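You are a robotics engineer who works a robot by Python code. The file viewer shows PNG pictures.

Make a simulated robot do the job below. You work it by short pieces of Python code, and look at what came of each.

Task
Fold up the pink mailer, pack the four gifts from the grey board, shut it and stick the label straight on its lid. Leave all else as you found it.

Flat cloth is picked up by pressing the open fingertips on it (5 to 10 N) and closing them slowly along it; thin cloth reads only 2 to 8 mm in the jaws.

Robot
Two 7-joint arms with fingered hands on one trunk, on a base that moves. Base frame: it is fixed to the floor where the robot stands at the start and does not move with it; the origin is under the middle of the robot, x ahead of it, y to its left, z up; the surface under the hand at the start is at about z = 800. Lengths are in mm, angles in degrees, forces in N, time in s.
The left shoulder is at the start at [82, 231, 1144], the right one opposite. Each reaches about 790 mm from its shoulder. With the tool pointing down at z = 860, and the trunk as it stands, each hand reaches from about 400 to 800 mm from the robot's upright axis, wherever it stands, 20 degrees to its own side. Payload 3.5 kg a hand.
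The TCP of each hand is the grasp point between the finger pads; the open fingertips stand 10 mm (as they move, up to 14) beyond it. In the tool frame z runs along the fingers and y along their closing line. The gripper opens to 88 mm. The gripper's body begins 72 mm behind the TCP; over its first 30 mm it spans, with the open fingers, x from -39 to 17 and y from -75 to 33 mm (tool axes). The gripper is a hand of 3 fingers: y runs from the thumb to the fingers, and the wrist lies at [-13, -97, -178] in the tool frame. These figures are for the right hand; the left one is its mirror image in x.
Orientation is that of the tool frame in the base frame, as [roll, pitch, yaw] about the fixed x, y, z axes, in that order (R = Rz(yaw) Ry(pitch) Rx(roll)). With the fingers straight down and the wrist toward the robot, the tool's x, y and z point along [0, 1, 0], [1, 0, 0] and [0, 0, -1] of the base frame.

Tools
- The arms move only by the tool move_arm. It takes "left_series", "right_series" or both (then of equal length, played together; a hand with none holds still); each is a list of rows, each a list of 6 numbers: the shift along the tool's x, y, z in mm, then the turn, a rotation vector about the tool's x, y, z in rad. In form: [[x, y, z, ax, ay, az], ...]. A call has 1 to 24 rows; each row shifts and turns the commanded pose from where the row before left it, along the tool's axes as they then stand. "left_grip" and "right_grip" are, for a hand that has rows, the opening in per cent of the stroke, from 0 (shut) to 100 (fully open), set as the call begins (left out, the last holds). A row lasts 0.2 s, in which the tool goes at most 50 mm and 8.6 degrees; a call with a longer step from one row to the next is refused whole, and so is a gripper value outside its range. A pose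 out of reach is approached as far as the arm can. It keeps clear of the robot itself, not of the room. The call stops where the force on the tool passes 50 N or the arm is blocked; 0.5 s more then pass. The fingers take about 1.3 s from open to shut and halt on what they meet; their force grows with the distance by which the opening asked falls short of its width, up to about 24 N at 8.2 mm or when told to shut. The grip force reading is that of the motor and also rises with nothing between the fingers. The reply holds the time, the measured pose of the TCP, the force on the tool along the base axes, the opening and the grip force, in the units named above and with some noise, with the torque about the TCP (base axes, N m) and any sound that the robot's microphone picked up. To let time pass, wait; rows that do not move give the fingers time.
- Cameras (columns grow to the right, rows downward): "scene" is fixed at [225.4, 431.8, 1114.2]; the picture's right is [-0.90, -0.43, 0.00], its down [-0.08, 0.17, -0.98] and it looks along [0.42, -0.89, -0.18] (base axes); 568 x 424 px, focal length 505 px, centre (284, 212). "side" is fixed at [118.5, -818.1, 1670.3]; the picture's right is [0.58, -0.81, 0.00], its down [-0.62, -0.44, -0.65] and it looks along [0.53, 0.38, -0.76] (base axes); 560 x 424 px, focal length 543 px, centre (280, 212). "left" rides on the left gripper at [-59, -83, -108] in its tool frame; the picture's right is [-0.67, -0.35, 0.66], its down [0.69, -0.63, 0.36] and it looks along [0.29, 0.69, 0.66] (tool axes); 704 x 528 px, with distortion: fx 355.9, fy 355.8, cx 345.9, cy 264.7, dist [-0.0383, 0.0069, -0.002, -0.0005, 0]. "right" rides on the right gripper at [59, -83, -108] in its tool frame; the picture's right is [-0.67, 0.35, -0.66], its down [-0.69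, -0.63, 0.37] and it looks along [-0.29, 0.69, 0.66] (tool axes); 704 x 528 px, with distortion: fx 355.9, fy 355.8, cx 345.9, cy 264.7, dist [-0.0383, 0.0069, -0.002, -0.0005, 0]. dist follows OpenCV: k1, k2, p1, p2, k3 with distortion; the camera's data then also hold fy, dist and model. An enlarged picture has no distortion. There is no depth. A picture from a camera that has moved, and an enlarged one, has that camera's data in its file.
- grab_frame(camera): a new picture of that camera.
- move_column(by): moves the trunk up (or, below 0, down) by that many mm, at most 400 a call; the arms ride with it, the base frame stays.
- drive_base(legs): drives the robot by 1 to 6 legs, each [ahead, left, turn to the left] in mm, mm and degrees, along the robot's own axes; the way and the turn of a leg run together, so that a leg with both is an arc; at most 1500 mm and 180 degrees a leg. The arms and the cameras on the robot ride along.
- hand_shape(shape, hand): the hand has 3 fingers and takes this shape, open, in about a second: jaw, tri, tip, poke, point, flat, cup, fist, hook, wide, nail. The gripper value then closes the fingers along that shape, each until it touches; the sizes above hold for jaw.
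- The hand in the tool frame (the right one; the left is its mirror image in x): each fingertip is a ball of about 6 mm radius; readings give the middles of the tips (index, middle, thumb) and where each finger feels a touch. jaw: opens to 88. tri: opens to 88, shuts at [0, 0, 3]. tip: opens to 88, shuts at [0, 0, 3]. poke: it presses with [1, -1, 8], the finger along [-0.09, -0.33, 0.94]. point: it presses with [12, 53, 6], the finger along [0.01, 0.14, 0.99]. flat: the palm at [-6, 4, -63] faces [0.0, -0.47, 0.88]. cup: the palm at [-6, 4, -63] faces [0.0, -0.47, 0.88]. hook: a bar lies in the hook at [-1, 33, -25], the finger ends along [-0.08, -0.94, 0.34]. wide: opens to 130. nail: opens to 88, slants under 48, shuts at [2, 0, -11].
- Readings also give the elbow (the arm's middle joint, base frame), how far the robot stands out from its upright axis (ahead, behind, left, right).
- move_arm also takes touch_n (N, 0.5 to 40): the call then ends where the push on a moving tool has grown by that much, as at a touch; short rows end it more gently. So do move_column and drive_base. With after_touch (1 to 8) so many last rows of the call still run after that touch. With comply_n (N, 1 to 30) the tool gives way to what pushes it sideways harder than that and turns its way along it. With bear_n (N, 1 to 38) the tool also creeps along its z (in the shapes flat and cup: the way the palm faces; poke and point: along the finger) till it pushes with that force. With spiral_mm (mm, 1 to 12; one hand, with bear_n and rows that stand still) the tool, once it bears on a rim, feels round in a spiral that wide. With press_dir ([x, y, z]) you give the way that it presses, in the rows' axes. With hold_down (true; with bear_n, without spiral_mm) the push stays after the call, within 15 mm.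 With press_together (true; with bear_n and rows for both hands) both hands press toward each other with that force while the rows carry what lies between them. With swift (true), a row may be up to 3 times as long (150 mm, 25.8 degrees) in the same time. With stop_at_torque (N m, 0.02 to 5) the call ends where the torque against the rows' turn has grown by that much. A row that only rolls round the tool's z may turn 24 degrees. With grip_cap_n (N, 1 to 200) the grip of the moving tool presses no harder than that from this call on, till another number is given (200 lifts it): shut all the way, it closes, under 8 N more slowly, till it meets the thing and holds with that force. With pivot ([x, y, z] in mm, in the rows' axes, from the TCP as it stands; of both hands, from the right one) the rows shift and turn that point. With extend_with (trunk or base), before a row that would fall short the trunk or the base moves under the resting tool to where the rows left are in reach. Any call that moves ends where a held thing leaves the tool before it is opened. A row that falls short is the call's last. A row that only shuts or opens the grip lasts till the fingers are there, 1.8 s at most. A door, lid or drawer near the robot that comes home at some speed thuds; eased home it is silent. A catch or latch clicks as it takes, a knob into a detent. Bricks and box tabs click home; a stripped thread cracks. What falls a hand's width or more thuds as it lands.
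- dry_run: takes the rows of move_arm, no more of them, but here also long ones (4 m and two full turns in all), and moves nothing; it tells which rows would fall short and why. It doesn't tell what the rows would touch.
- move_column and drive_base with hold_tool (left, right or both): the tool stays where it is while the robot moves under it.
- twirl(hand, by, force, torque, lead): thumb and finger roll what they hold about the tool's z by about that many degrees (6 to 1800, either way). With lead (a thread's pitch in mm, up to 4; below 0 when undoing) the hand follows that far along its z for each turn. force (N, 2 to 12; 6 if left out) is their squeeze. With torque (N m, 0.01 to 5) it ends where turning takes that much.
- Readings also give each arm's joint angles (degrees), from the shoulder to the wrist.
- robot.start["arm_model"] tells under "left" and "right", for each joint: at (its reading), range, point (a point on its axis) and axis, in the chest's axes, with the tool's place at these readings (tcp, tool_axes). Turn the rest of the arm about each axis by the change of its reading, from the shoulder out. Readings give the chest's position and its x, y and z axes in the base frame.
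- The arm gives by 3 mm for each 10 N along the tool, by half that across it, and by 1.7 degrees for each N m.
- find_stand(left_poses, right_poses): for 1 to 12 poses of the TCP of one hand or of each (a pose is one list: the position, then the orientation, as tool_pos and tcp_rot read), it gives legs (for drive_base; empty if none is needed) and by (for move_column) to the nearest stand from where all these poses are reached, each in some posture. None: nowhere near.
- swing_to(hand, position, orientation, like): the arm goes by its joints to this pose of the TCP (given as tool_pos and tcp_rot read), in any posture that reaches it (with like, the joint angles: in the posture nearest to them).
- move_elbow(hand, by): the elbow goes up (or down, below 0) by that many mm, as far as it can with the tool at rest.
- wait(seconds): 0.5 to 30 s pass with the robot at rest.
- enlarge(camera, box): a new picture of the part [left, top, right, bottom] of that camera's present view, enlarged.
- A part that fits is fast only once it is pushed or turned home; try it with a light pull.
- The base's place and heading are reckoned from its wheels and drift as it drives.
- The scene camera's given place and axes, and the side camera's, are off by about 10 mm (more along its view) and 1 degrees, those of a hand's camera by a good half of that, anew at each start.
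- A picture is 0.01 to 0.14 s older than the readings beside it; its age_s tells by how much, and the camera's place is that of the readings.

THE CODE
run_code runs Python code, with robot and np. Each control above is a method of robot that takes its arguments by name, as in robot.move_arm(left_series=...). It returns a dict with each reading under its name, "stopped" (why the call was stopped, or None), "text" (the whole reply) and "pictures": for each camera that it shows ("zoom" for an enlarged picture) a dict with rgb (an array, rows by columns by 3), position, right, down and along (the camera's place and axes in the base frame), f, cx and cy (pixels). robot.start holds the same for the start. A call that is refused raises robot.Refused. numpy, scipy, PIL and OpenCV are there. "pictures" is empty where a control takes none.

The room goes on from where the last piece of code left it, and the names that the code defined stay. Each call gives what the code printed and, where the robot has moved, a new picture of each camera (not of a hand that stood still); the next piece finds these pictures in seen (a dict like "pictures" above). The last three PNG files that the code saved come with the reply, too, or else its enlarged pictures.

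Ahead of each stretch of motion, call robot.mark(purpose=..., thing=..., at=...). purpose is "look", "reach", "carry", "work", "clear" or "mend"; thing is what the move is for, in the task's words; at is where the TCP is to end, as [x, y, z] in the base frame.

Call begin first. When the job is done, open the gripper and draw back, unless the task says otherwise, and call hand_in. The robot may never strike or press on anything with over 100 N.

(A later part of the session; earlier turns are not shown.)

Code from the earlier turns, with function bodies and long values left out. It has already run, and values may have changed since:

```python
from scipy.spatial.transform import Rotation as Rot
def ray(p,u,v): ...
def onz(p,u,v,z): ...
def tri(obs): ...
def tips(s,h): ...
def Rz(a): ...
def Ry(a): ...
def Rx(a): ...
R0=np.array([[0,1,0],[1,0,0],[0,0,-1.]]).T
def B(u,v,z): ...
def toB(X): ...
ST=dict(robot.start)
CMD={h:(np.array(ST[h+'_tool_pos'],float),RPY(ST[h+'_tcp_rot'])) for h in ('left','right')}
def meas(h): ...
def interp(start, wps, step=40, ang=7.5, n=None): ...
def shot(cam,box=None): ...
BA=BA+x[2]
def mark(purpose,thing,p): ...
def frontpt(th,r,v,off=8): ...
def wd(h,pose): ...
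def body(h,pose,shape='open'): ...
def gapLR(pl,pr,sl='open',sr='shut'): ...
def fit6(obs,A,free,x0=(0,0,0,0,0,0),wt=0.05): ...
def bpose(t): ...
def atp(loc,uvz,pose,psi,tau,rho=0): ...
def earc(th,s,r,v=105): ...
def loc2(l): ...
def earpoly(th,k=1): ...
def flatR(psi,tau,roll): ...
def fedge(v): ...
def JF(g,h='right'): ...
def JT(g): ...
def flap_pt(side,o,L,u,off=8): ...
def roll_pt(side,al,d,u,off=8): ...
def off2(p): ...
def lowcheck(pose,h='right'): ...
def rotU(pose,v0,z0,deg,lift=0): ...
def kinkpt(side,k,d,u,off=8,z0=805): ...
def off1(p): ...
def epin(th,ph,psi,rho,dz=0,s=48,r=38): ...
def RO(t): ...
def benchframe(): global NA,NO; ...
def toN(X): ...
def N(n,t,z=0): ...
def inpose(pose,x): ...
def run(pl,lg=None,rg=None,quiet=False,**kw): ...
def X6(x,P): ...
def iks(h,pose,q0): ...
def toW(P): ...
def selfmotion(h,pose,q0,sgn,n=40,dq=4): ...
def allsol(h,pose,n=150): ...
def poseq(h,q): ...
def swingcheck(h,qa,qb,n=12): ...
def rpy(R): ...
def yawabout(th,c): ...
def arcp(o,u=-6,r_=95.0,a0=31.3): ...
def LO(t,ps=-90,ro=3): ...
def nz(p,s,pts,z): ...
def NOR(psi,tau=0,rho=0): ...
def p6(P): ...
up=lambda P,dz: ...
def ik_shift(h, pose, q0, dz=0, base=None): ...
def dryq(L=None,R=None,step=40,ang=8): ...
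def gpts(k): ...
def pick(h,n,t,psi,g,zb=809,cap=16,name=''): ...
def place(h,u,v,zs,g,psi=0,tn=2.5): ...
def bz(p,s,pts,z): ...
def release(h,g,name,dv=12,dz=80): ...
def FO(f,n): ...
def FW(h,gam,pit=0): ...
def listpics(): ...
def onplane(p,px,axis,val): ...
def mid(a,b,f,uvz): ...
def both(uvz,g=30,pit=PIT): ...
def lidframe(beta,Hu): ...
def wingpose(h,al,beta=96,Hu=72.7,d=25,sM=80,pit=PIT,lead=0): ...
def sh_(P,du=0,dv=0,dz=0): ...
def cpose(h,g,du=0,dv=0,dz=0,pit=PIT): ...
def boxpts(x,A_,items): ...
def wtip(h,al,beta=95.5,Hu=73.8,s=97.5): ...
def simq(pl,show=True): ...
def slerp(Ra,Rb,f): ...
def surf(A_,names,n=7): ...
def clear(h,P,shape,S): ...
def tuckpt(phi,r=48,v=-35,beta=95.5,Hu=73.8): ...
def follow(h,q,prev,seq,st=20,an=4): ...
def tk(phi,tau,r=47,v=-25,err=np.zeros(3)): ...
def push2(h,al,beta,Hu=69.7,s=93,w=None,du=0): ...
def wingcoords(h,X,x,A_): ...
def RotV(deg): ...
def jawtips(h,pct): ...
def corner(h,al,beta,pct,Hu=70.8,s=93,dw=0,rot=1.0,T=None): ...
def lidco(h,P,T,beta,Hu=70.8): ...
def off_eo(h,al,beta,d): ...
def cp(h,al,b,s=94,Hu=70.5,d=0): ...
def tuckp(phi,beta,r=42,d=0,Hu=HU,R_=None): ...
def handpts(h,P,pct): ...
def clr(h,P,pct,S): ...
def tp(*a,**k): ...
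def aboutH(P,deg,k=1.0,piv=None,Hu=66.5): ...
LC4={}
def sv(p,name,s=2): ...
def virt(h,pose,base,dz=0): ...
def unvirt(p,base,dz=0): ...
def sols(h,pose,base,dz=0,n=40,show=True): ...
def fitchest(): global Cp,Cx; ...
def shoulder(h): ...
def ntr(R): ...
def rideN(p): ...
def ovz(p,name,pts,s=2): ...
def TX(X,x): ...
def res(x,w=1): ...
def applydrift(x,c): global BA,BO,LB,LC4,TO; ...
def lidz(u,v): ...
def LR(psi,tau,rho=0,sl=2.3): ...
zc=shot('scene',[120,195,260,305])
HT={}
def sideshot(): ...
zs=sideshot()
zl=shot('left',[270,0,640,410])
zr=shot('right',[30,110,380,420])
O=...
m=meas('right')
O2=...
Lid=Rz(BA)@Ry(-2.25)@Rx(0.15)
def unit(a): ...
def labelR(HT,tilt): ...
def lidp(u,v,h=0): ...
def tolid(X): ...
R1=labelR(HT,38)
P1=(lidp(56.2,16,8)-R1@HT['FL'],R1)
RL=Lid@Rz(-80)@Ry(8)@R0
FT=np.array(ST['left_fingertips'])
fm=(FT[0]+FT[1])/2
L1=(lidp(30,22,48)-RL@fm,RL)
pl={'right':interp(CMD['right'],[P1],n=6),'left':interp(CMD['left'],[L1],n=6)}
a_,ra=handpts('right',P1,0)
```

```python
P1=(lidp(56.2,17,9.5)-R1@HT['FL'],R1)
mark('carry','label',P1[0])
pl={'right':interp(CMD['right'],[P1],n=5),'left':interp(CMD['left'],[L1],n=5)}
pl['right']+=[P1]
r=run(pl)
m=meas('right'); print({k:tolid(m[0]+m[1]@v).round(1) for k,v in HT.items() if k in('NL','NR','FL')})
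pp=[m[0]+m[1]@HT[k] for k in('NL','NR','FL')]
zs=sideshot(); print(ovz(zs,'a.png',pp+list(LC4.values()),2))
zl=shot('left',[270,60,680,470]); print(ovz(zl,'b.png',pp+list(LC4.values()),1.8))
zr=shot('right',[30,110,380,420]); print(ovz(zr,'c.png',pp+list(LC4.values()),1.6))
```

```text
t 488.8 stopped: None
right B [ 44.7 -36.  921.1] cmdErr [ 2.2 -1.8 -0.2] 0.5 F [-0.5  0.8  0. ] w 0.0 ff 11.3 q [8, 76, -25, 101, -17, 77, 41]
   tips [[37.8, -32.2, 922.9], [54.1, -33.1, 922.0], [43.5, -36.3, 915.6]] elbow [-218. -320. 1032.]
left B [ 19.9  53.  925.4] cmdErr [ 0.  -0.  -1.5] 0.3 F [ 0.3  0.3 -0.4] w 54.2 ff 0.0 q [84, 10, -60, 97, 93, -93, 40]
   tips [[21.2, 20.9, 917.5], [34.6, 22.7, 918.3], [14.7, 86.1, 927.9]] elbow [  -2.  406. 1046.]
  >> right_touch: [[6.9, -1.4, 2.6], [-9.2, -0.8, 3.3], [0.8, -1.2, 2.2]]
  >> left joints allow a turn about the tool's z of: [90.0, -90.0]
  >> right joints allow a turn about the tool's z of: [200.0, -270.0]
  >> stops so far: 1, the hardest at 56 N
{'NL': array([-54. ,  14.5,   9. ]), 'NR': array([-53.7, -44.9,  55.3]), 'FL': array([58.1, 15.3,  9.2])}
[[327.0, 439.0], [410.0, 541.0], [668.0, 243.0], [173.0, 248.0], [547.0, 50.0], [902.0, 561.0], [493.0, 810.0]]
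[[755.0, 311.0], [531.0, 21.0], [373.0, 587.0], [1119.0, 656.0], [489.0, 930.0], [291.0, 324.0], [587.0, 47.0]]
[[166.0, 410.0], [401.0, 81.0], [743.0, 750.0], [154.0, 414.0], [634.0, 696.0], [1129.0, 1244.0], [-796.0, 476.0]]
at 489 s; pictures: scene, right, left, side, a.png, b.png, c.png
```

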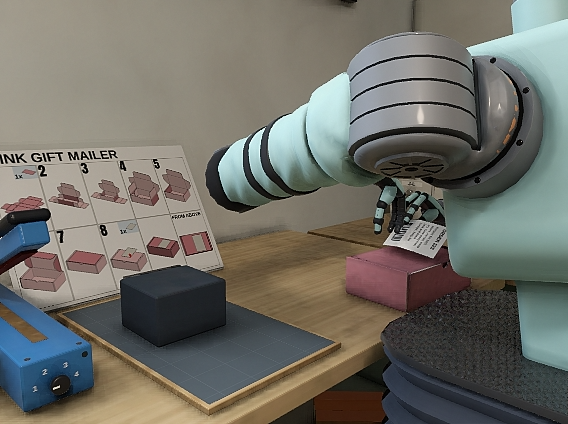

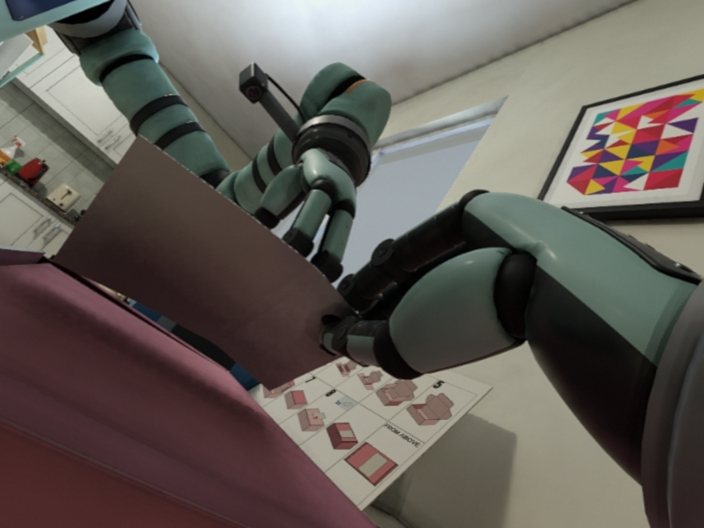

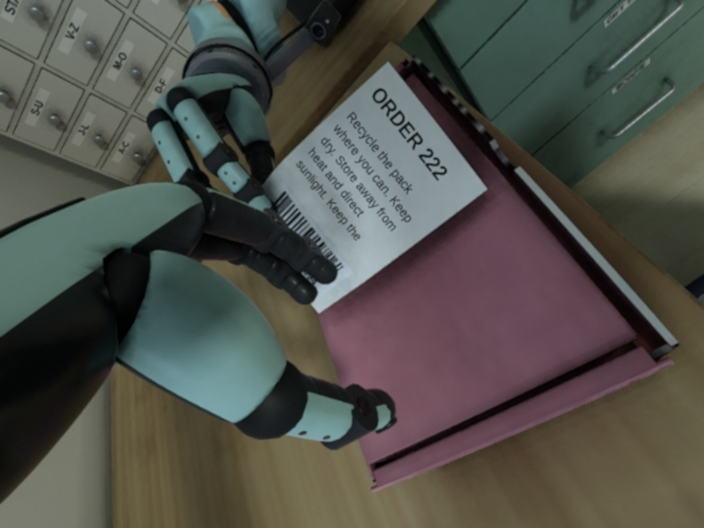

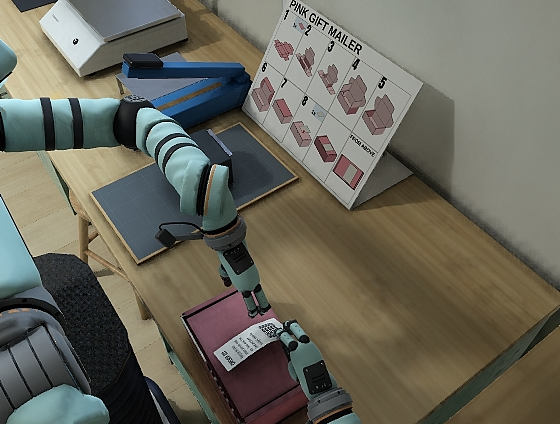

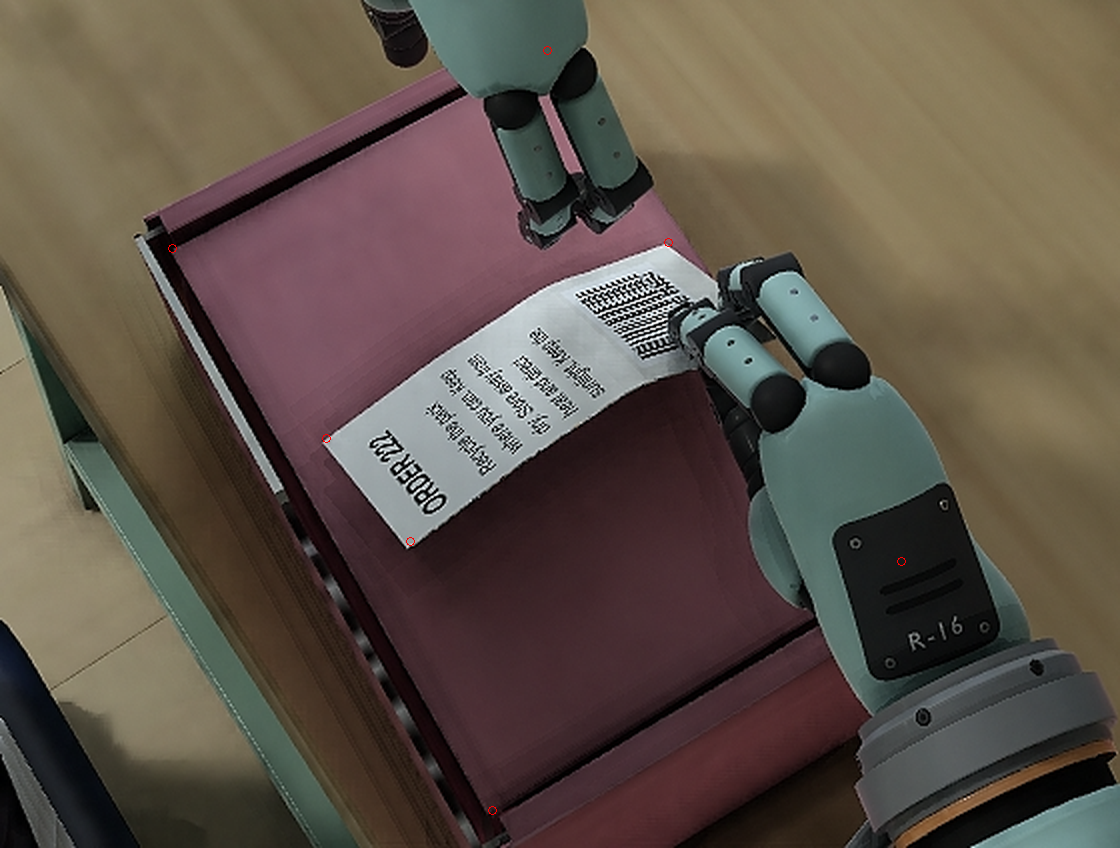

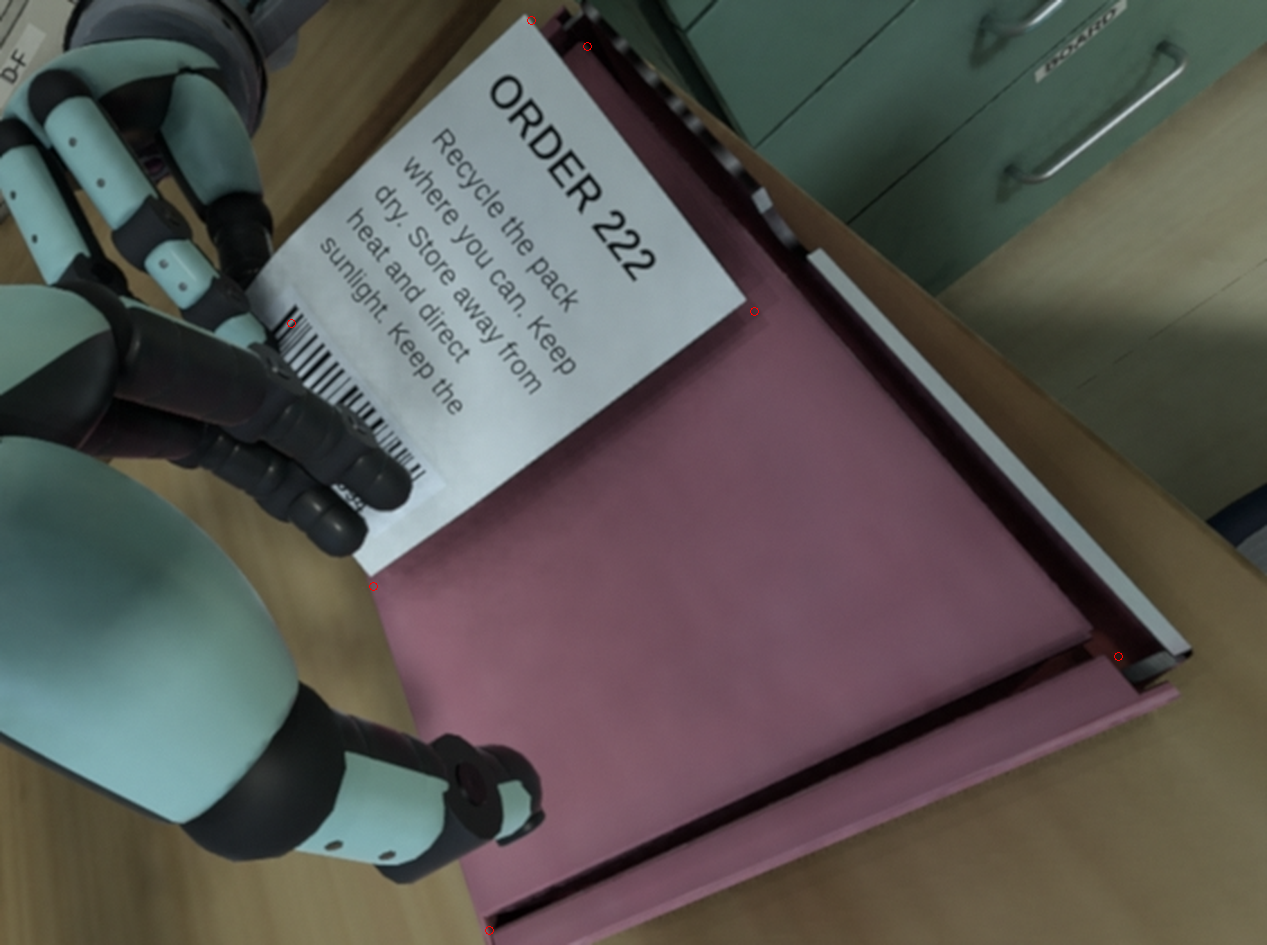

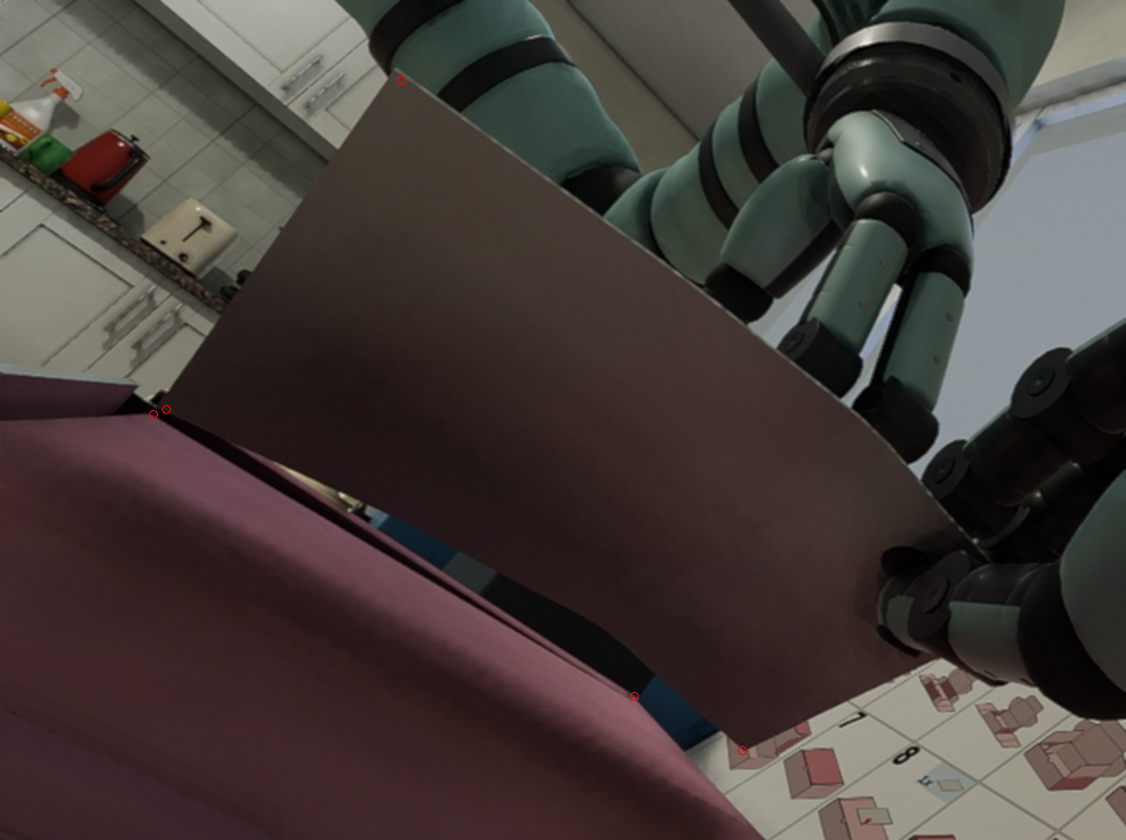

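```python
T0=(B(175.2,399.6,966.5),NOR(88,66))
TH=[]
for x,y in[(712,188),(740,180),(780,160),(820,135),(830,165),(860,188),(925,235)]:
    o,d=ray(zc,x/2,y/2); nx=T0[1][:,0]; s=((T0[0]-o)@nx)/(d@nx); X=o+s*d; a=T0[1].T@(X-T0[0]); TH.append(a); print(a.round(0),(toN(X)-toN(T0[0])).round(0))
m=meas('right')
FLp=lidp(56.0,16,0.3)
def arcpose(tilt,rot):
    # pinch on the arc about the left edge; tool turned by rot about the lid's u axis
    R=Lid@Rx(rot)@Lid.T@R1; pin=np.array([0,-0.7,2.5]); d=Lid.T@(R1@(pin-HT['FL']))
    p=FLp+Lid@(Rx(38-tilt)@d); return (p-R@pin,R)
for tilt,rot in[(38,0),(28,0),(24,0),(22,-4),(20,-6)]:
    P=arcpose(tilt,rot); print(tilt,rot,tolid(P[0]).round(1),[tolid(P[0]+P[1]@a)[1:].round(0).tolist() for a in TH])
```

```text
[  0. -34. -49.] [ -2. -59. -11.]
[  0. -37. -57.] [ -2. -67. -10.]
[  0. -38. -68.] [ -3. -78.  -7.]
[  0. -39. -80.] [ -3. -89.  -3.]
[  0. -46. -80.] [ -3. -92. -10.]
[  0. -56. -85.] [  -3. -100.  -16.]
[  0. -76. -96.] [  -4. -119.  -30.]
38 0 [ 44.2 -35.   40.3] [[-94.0, 31.0], [-101.0, 33.0], [-112.0, 36.0], [-123.0, 41.0], [-126.0, 34.0], [-135.0, 28.0], [-153.0, 15.0]]
28 0 [ 44.2 -40.9  31.2] [[-100.0, 22.0], [-107.0, 24.0], [-118.0, 27.0], [-129.0, 32.0], [-132.0, 25.0], [-140.0, 19.0], [-159.0, 6.0]]
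24 0 [ 44.2 -42.8  27.3] [[-102.0, 18.0], [-109.0, 20.0], [-120.0, 23.0], [-131.0, 28.0], [-134.0, 21.0], [-142.0, 15.0], [-161.0, 2.0]]
22 -4 [ 44.2 -43.6  25.4] [[-103.0, 21.0], [-110.0, 22.0], [-121.0, 27.0], [-131.0, 32.0], [-135.0, 25.0], [-144.0, 20.0], [-163.0, 9.0]]
20 -6 [ 44.2 -44.3  23.5] [[-104.0, 21.0], [-111.0, 23.0], [-121.0, 27.0], [-132.0, 33.0], [-135.0, 27.0], [-145.0, 21.0], [-165.0, 11.0]]
at 489 s; pictures: none, as the robot has not moved
```

```python
comp=Rz(BA)@np.array([-1.9,1.3,0])
def cp(P): return (P[0]+comp,P[1])
seq=[cp(sh_(arcpose(38,0),0,0,4.5)),cp(sh_(arcpose(38,0),0,0,1.5)),cp(arcpose(38,0))]+[cp(arcpose(t,ro)) for t,ro in[(35,0),(31,-0.5),(27,-1),(23,-1.5),(22,-2)]]
L2=(lidp(31,9,22)-RL@fm,RL)
pl={'right':seq+[seq[-1]],'left':interp(CMD['left'],[L2],n=8)}
mark('carry','label',seq[-1][0])
r=run(pl)
m=meas('right'); print(tolid(m[0]).round(1))
pp=[lidp(-56.5,16),lidp(56.5,16)]
zs=sideshot(); print(ovz(zs,'a.png',pp+list(LC4.values()),2))
zl=shot('left',[270,40,680,450]); print(ovz(zl,'b.png',pp+list(LC4.values()),1.8))
zr=shot('right',[30,60,400,400]); print(ovz(zr,'c.png',pp+list(LC4.values()),1.6))
```

```text
t 490.9 stopped: None
right B [ 42.7 -43.  898.6] cmdErr [ 1.4 -0.6  1.4] 0.6 F [ 0.3 -0.1  0.4] w 0.0 ff 11.5 q [9, 75, -27, 98, -20, 79, 40]
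   tips [[35.8, -39.1, 900.3], [52.1, -40.1, 899.3], [41.5, -43.5, 893.1]] elbow [-218. -320. 1028.]
left B [ 21.2  40.2 899.1] cmdErr [-0.8  0.1 -1.8] 0.3 F [-0.5 -0.1  0.7] w 54.2 ff 0.0 q [82, 7, -62, 93, 89, -90, 38]
   tips [[22.5, 8.1, 891.2], [35.9, 9.9, 892.0], [15.9, 73.3, 901.6]] elbow [  -9.  396. 1035.]
  >> right_touch: [[7.0, -0.9, 2.0], [-9.2, -0.4, 3.3], [1.5, -1.5, 2.5]]
  >> left joints allow a turn about the tool's z of: [80.0, -90.0]
  >> right joints allow a turn about the tool's z of: [210.0, -260.0]
  >> stops so far: 1, the hardest at 56 N
[ 43.8 -42.9  26.8]
[[321.0, 453.0], [664.0, 259.0], [173.0, 248.0], [547.0, 50.0], [902.0, 561.0], [493.0, 810.0]]
[[779.0, 356.0], [347.0, 661.0], [1205.0, 764.0], [436.0, 1066.0], [240.0, 360.0], [561.0, 45.0]]
[[245.0, 426.0], [727.0, 736.0], [257.0, 422.0], [654.0, 679.0], [1096.0, 1025.0], [-146.0, 276.0]]
at 491 s; pictures: scene, right, left, side, a.png, b.png, c.png
```

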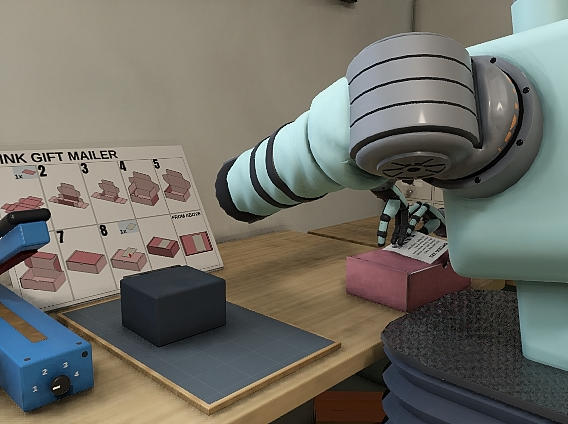

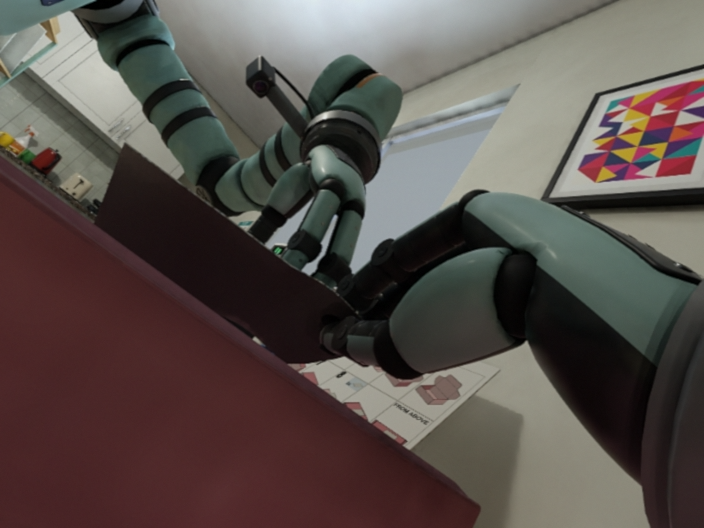

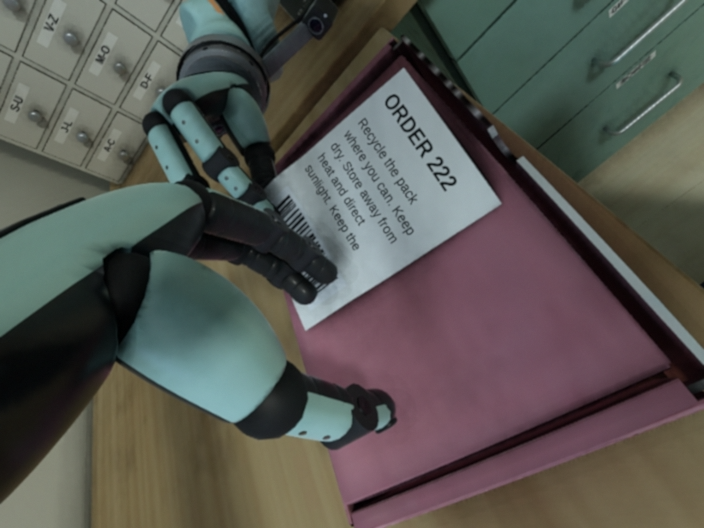

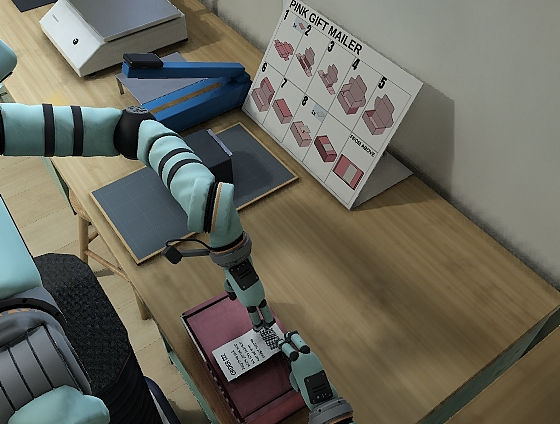

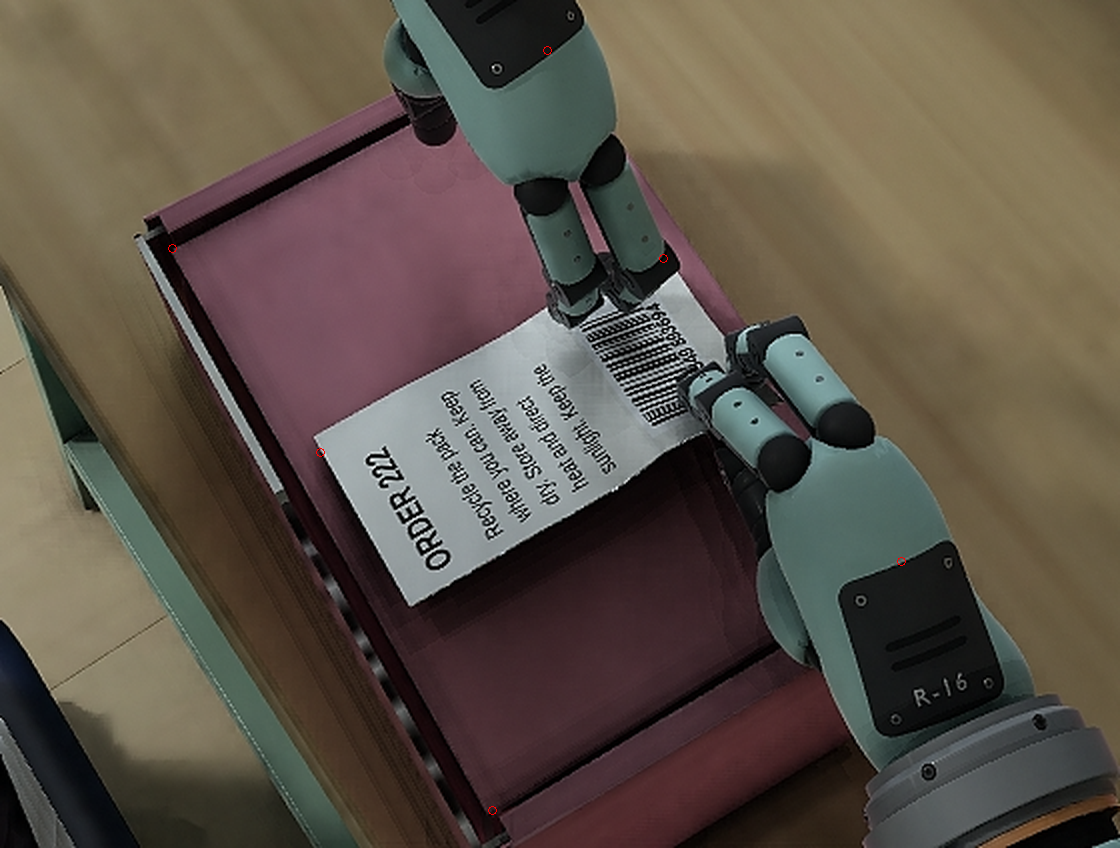

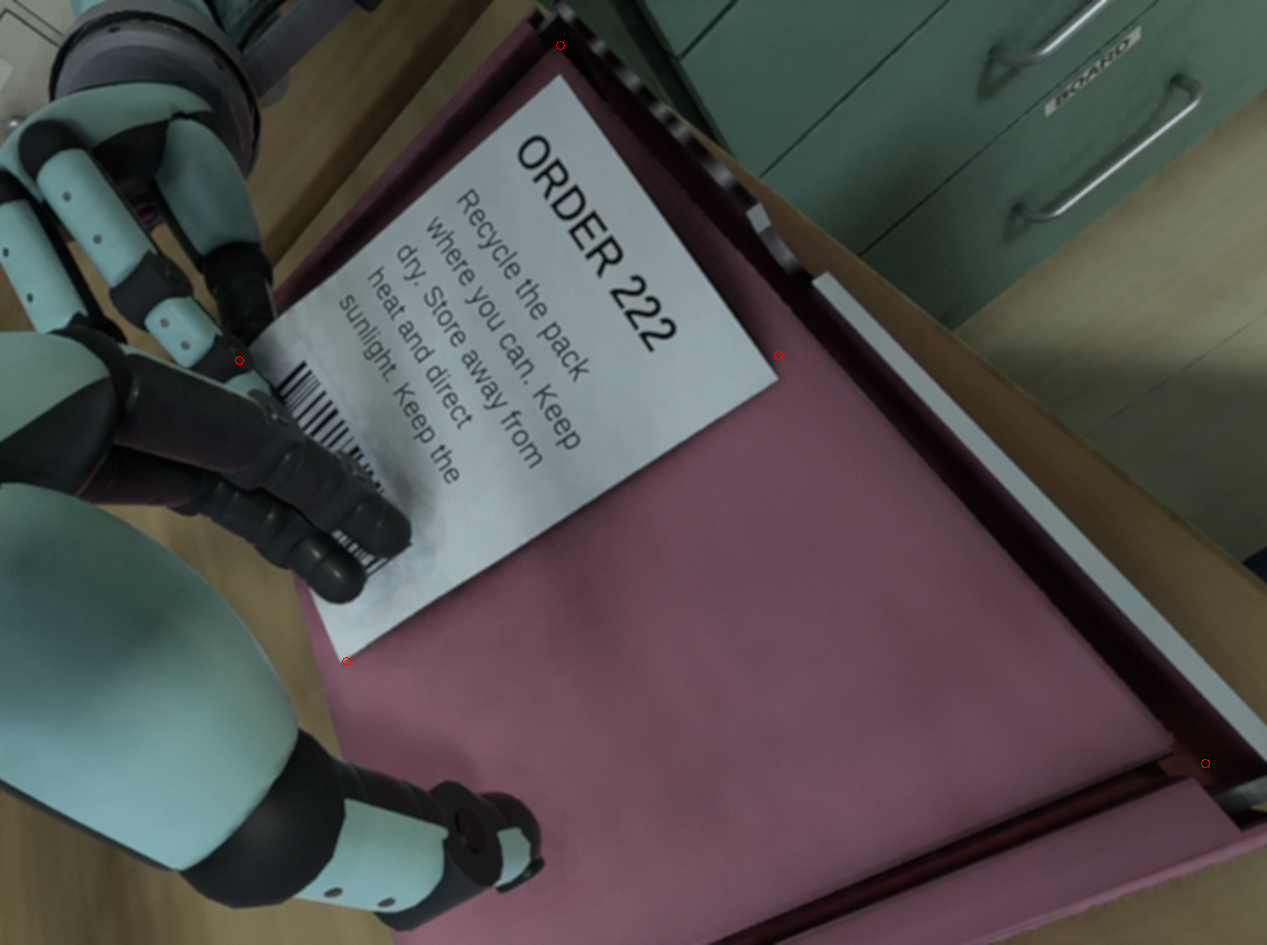

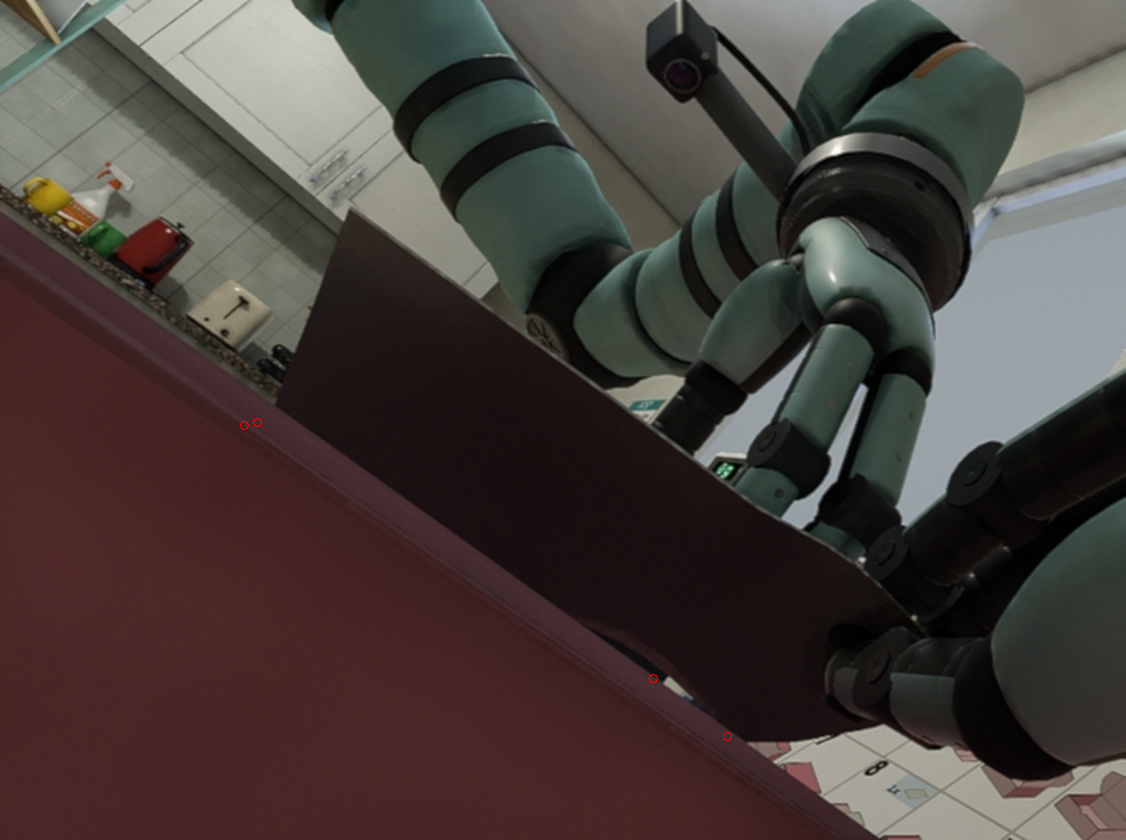

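```python
def onlid(p,x,y,h=0.5):
    o,d=ray(p,x,y); n=Lid[:,2]; s=((lidp(0,0,h)-o)@n)/(d@n); return tolid(o+s*d)
print('side NL',onlid(zs,315/2,438/2).round(1),'edge pts',onlid(zs,430/2,375/2).round(1),onlid(zs,549/2,308/2).round(1),'far edge',onlid(zs,679/2,277/2).round(1))
print('side lid',[onlid(zs,x/2,y/2,0).round(1).tolist() for x,y in[(175,249),(400,128),(494,812),(770,650)]])
print('left NL',onlid(zl,778/1.8,379/1.8).round(1),'FL',onlid(zl,341/1.8,662/1.8).round(1),'mid',onlid(zl,540/1.8,535/1.8).round(1))
print('left lid',[onlid(zl,x/1.8,y/1.8,0).round(1).tolist() for x,y in[(1172,747),(715,940),(552,45),(860,392),(296,580),(385,925)]])
print('NL',tolid(tri([(zs,315/2,438/2),(zl,778/1.8,379/1.8)])[0]).round(1),'NR',tolid(tri([(zs,410/2,606/2),(zl,559/1.8,75/1.8),(zr,351/1.6,209/1.6)])[0]).round(1))
```

```text
side NL [-55.9  20.6   0.5] edge pts [-19.2  20.1   0.5] [20.1 20.1  0.5] far edge [57.1  8.3  0.5]
side lid [[-63.7, 96.7, 0.0], [11.9, 97.0, 0.0], [-63.8, -97.7, -0.0], [20.1, -99.7, 0.0]]
left NL [-54.   20.1   0.5] FL [57.8 15.6  0.5] mid [-0.6 18.3  0.5]
left lid [[-62.5, 94.7, 0.0], [3.3, 95.2, -0.0], [-62.2, -98.2, 0.0], [-62.5, 30.9, 0.0], [64.7, -12.6, 0.0], [66.0, 71.4, -0.0]]
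NL [-54.9  20.4   0.7] NR [-57.6 -48.9  29.2]
at 491 s; pictures: none, as the robot has not moved
```

```python
def rotabout(P,c,ax,deg):
    M=Rot.from_rotvec(unit(ax)*np.radians(deg)).as_matrix(); return (c+M@(P[0]-c),M@P[1])
c=lidp(-25,19); P0=CMD['right']
seq=[sh_(rotabout(P0,c,Lid[:,2],2.3*f),-0.8*f,0,0) for f in(0.5,1,1)]
mark('carry','label',seq[-1][0])
r=run({'right':seq})
m=meas('right'); print(tolid(m[0]).round(1))
pp=[lidp(-56.5,19),lidp(56.5,19)]
zs=sideshot(); print(ovz(zs,'a.png',pp,2))
zl=shot('left',[270,40,680,450]); print(ovz(zl,'b.png',pp,1.8))
```

```text
t 491.7 stopped: None
right B [ 44.4 -39.8 899.4] cmdErr [ 1.5 -0.1  2.1] 0.7 F [ 0.6 -0.2 -1. ] w 0.0 ff 11.9 q [11, 75, -29, 97, -22, 81, 40]
   tips [[39.9, -35.1, 901.1], [53.7, -36.5, 900.1], [43.2, -40.3, 893.9]] elbow [-211. -316. 1023.]
  >> right_touch: [[4.7, 0.4, 1.8], [-7.8, -0.8, 3.2], [1.3, -0.6, 2.5]]
  >> right joints allow a turn about the tool's z of: [210.0, -260.0]
  >> stops so far: 1, the hardest at 56 N
[ 45.5 -39.7  27.5]
[[316.0, 444.0], [658.0, 251.0]]
[[787.0, 368.0], [350.0, 673.0]]
at 492 s; pictures: scene, side, a.png, b.png
```

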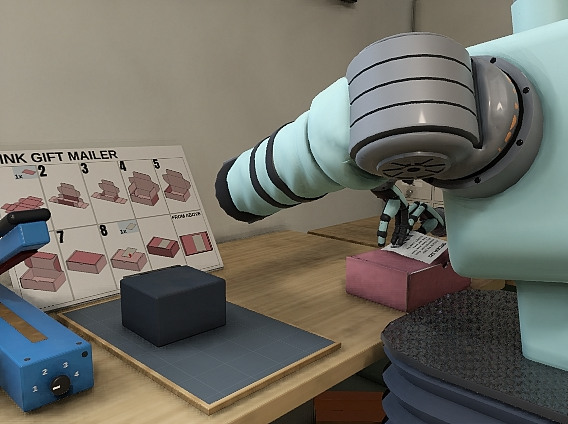

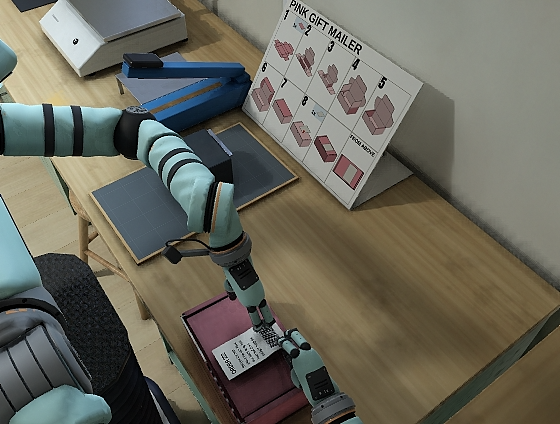

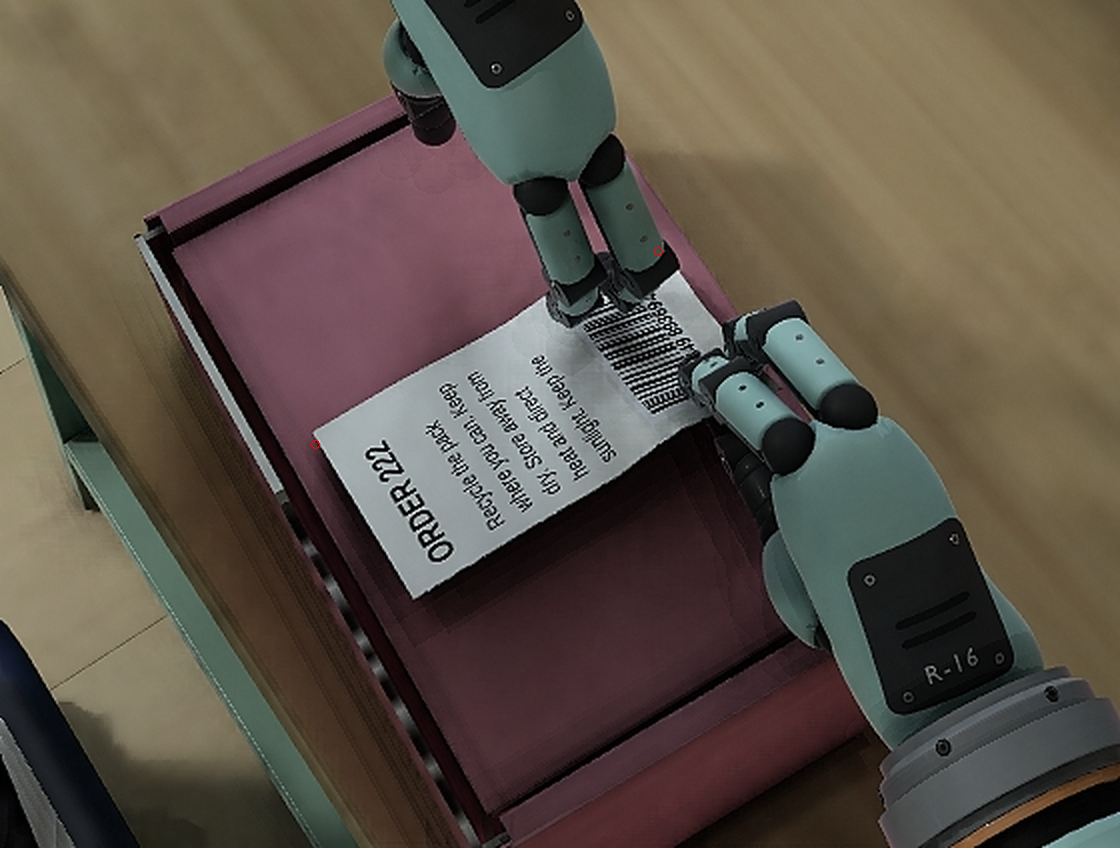

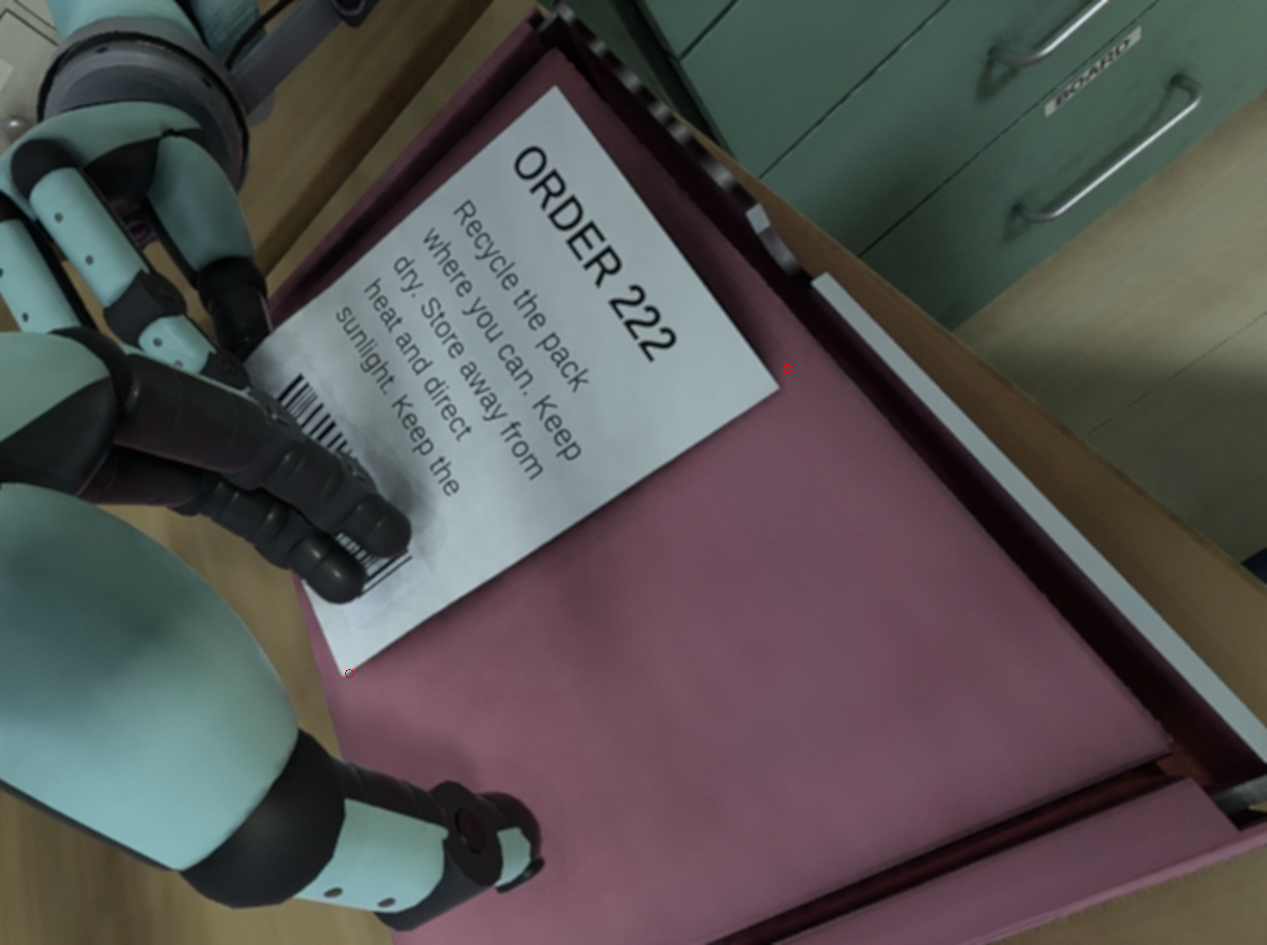

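```python
a=onlid(zl,779/1.8,388/1.8); b=onlid(zl,344/1.8,677/1.8); print(a.round(1),b.round(1),np.degrees(np.arctan2(*(b-a)[1::-1])).round(2),np.linalg.norm(b-a).round(1))
nl=tolid(tri([(zs,315/2,432/2),(zl,779/1.8,388/1.8)])[0]); nr=tolid(tri([(zs,415/2,599/2),(zl,555/1.8,85/1.8)])[0]); print(nl.round(1),nr.round(1))
d=nl-nr; print('short edge yaw',np.degrees(np.arcsin(-d[0]/np.linalg.norm(d))).round(2))
zc2=shot('scene',[370,205,460,275]); sv(zc2,'a.png',2)
zr=shot('right',[30,60,400,400]); sv(zr,'c.png',1.6)
```

```text
[-53.4  21.6   0.5] [58.  19.2  0.5] -1.22 111.4
[-54.2  22.    0.9] [-56.1 -47.9  28.5]
short edge yaw -1.4
at 492 s; pictures: a.png, c.png
```

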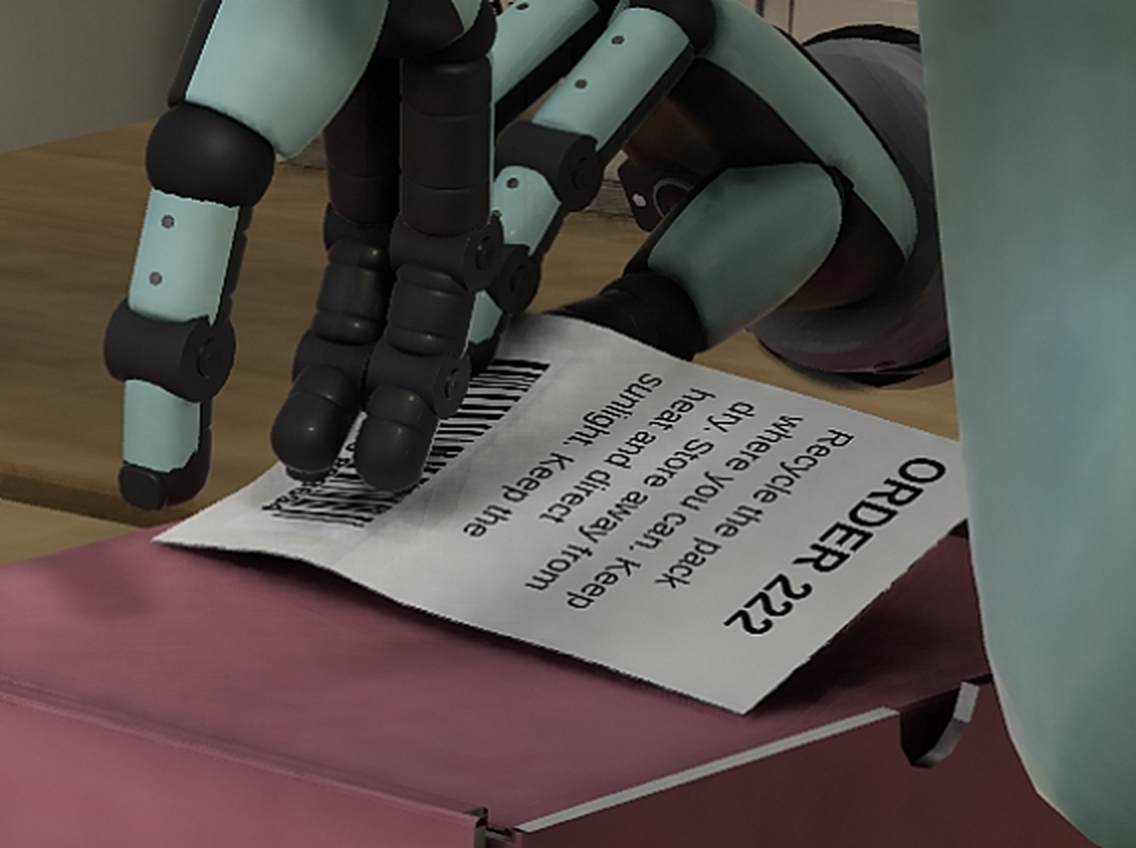

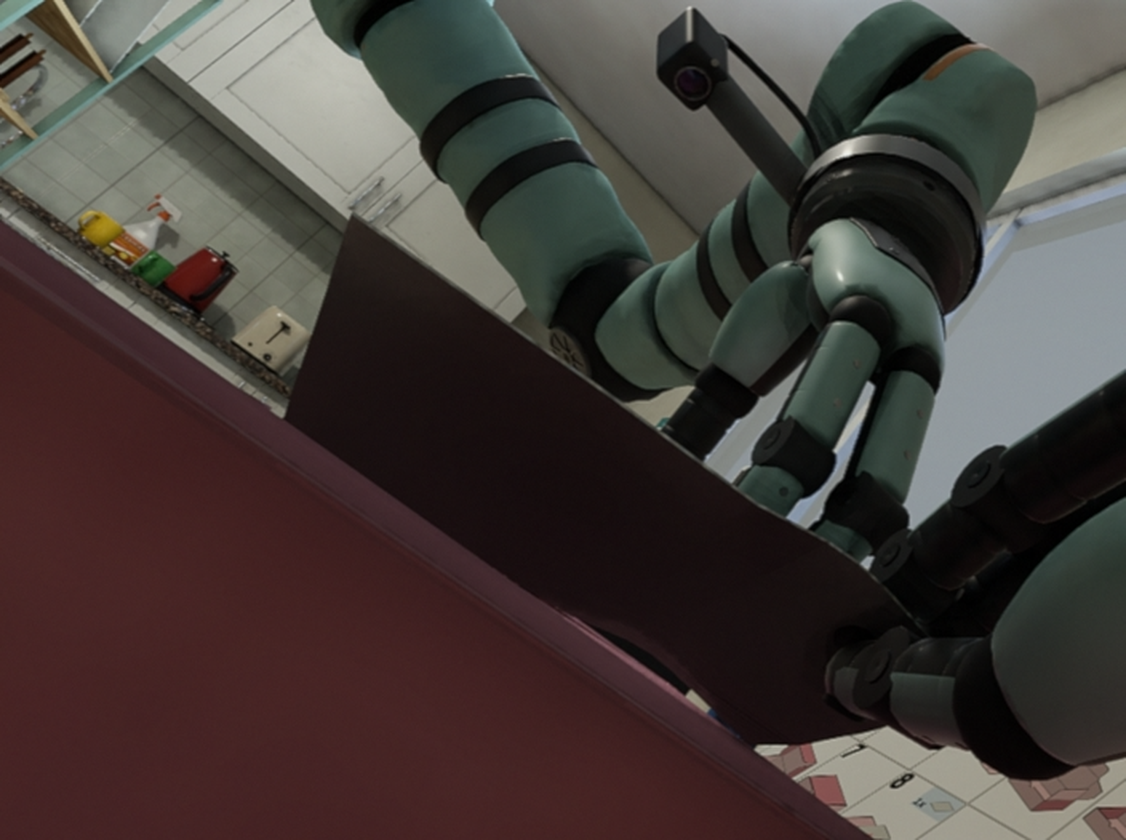

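```python
def pdir(h): return [float(a) for a in CMD[h][1].T@(-Lid[:,2])]
L3=sh_(CMD['left'],0,3.5,-2)
mark('work','label',sh_(L3,0,0,-10)[0])
r=run({'left':[L3]*9},bear_n=4,hold_down=True,press_dir=pdir('left'))
print(tolid(tips(ST,'left')).round(1)); print([l for l in r['text'].split('\n') if any(k in l for k in('right_contact','sound','bear','push','hold'))])
zs=sideshot(); sv(zs,'a.png',2)
zl=shot('left',[270,40,680,450]); print(ovz(zl,'b.png',pp,1.8))
zc2=shot('scene',[370,205,460,275]); sv(zc2,'c.png',2)
```

```text
t 493.9 stopped: None
left B [ 22.5  42.7 889.5] cmdErr [ 0.6 -0.9 -9.4] 0.3 F [-0.1 -0.2  1.5] w 54.5 ff 0.0 q [80, 8, -62, 94, 87, -89, 37]
   tips [[23.8, 10.6, 881.6], [37.2, 12.3, 882.4], [17.2, 75.7, 891.9]] elbow [  -8.  396. 1026.]
  >> left_touch: [[-2.8, 35.8, 9.3], -, -]
  >> right_touch: [[6.4, -0.3, 1.9], [-9.3, -1.3, 2.3], [0.9, 0.1, 3.5]]
  >> left joints allow a turn about the tool's z of: [80.0, -90.0]
  >> stops so far: 1, the hardest at 56 N
[[24.2 10.6 10.4]
 [37.6 12.3 10.7]
 [18.1 75.8 20.8]]
['right_contact_force: [0.1, 1.4, -0.3]']
[[764.0, 335.0], [316.0, 660.0]]
at 494 s; pictures: scene, left, side, a.png, b.png, c.png
```

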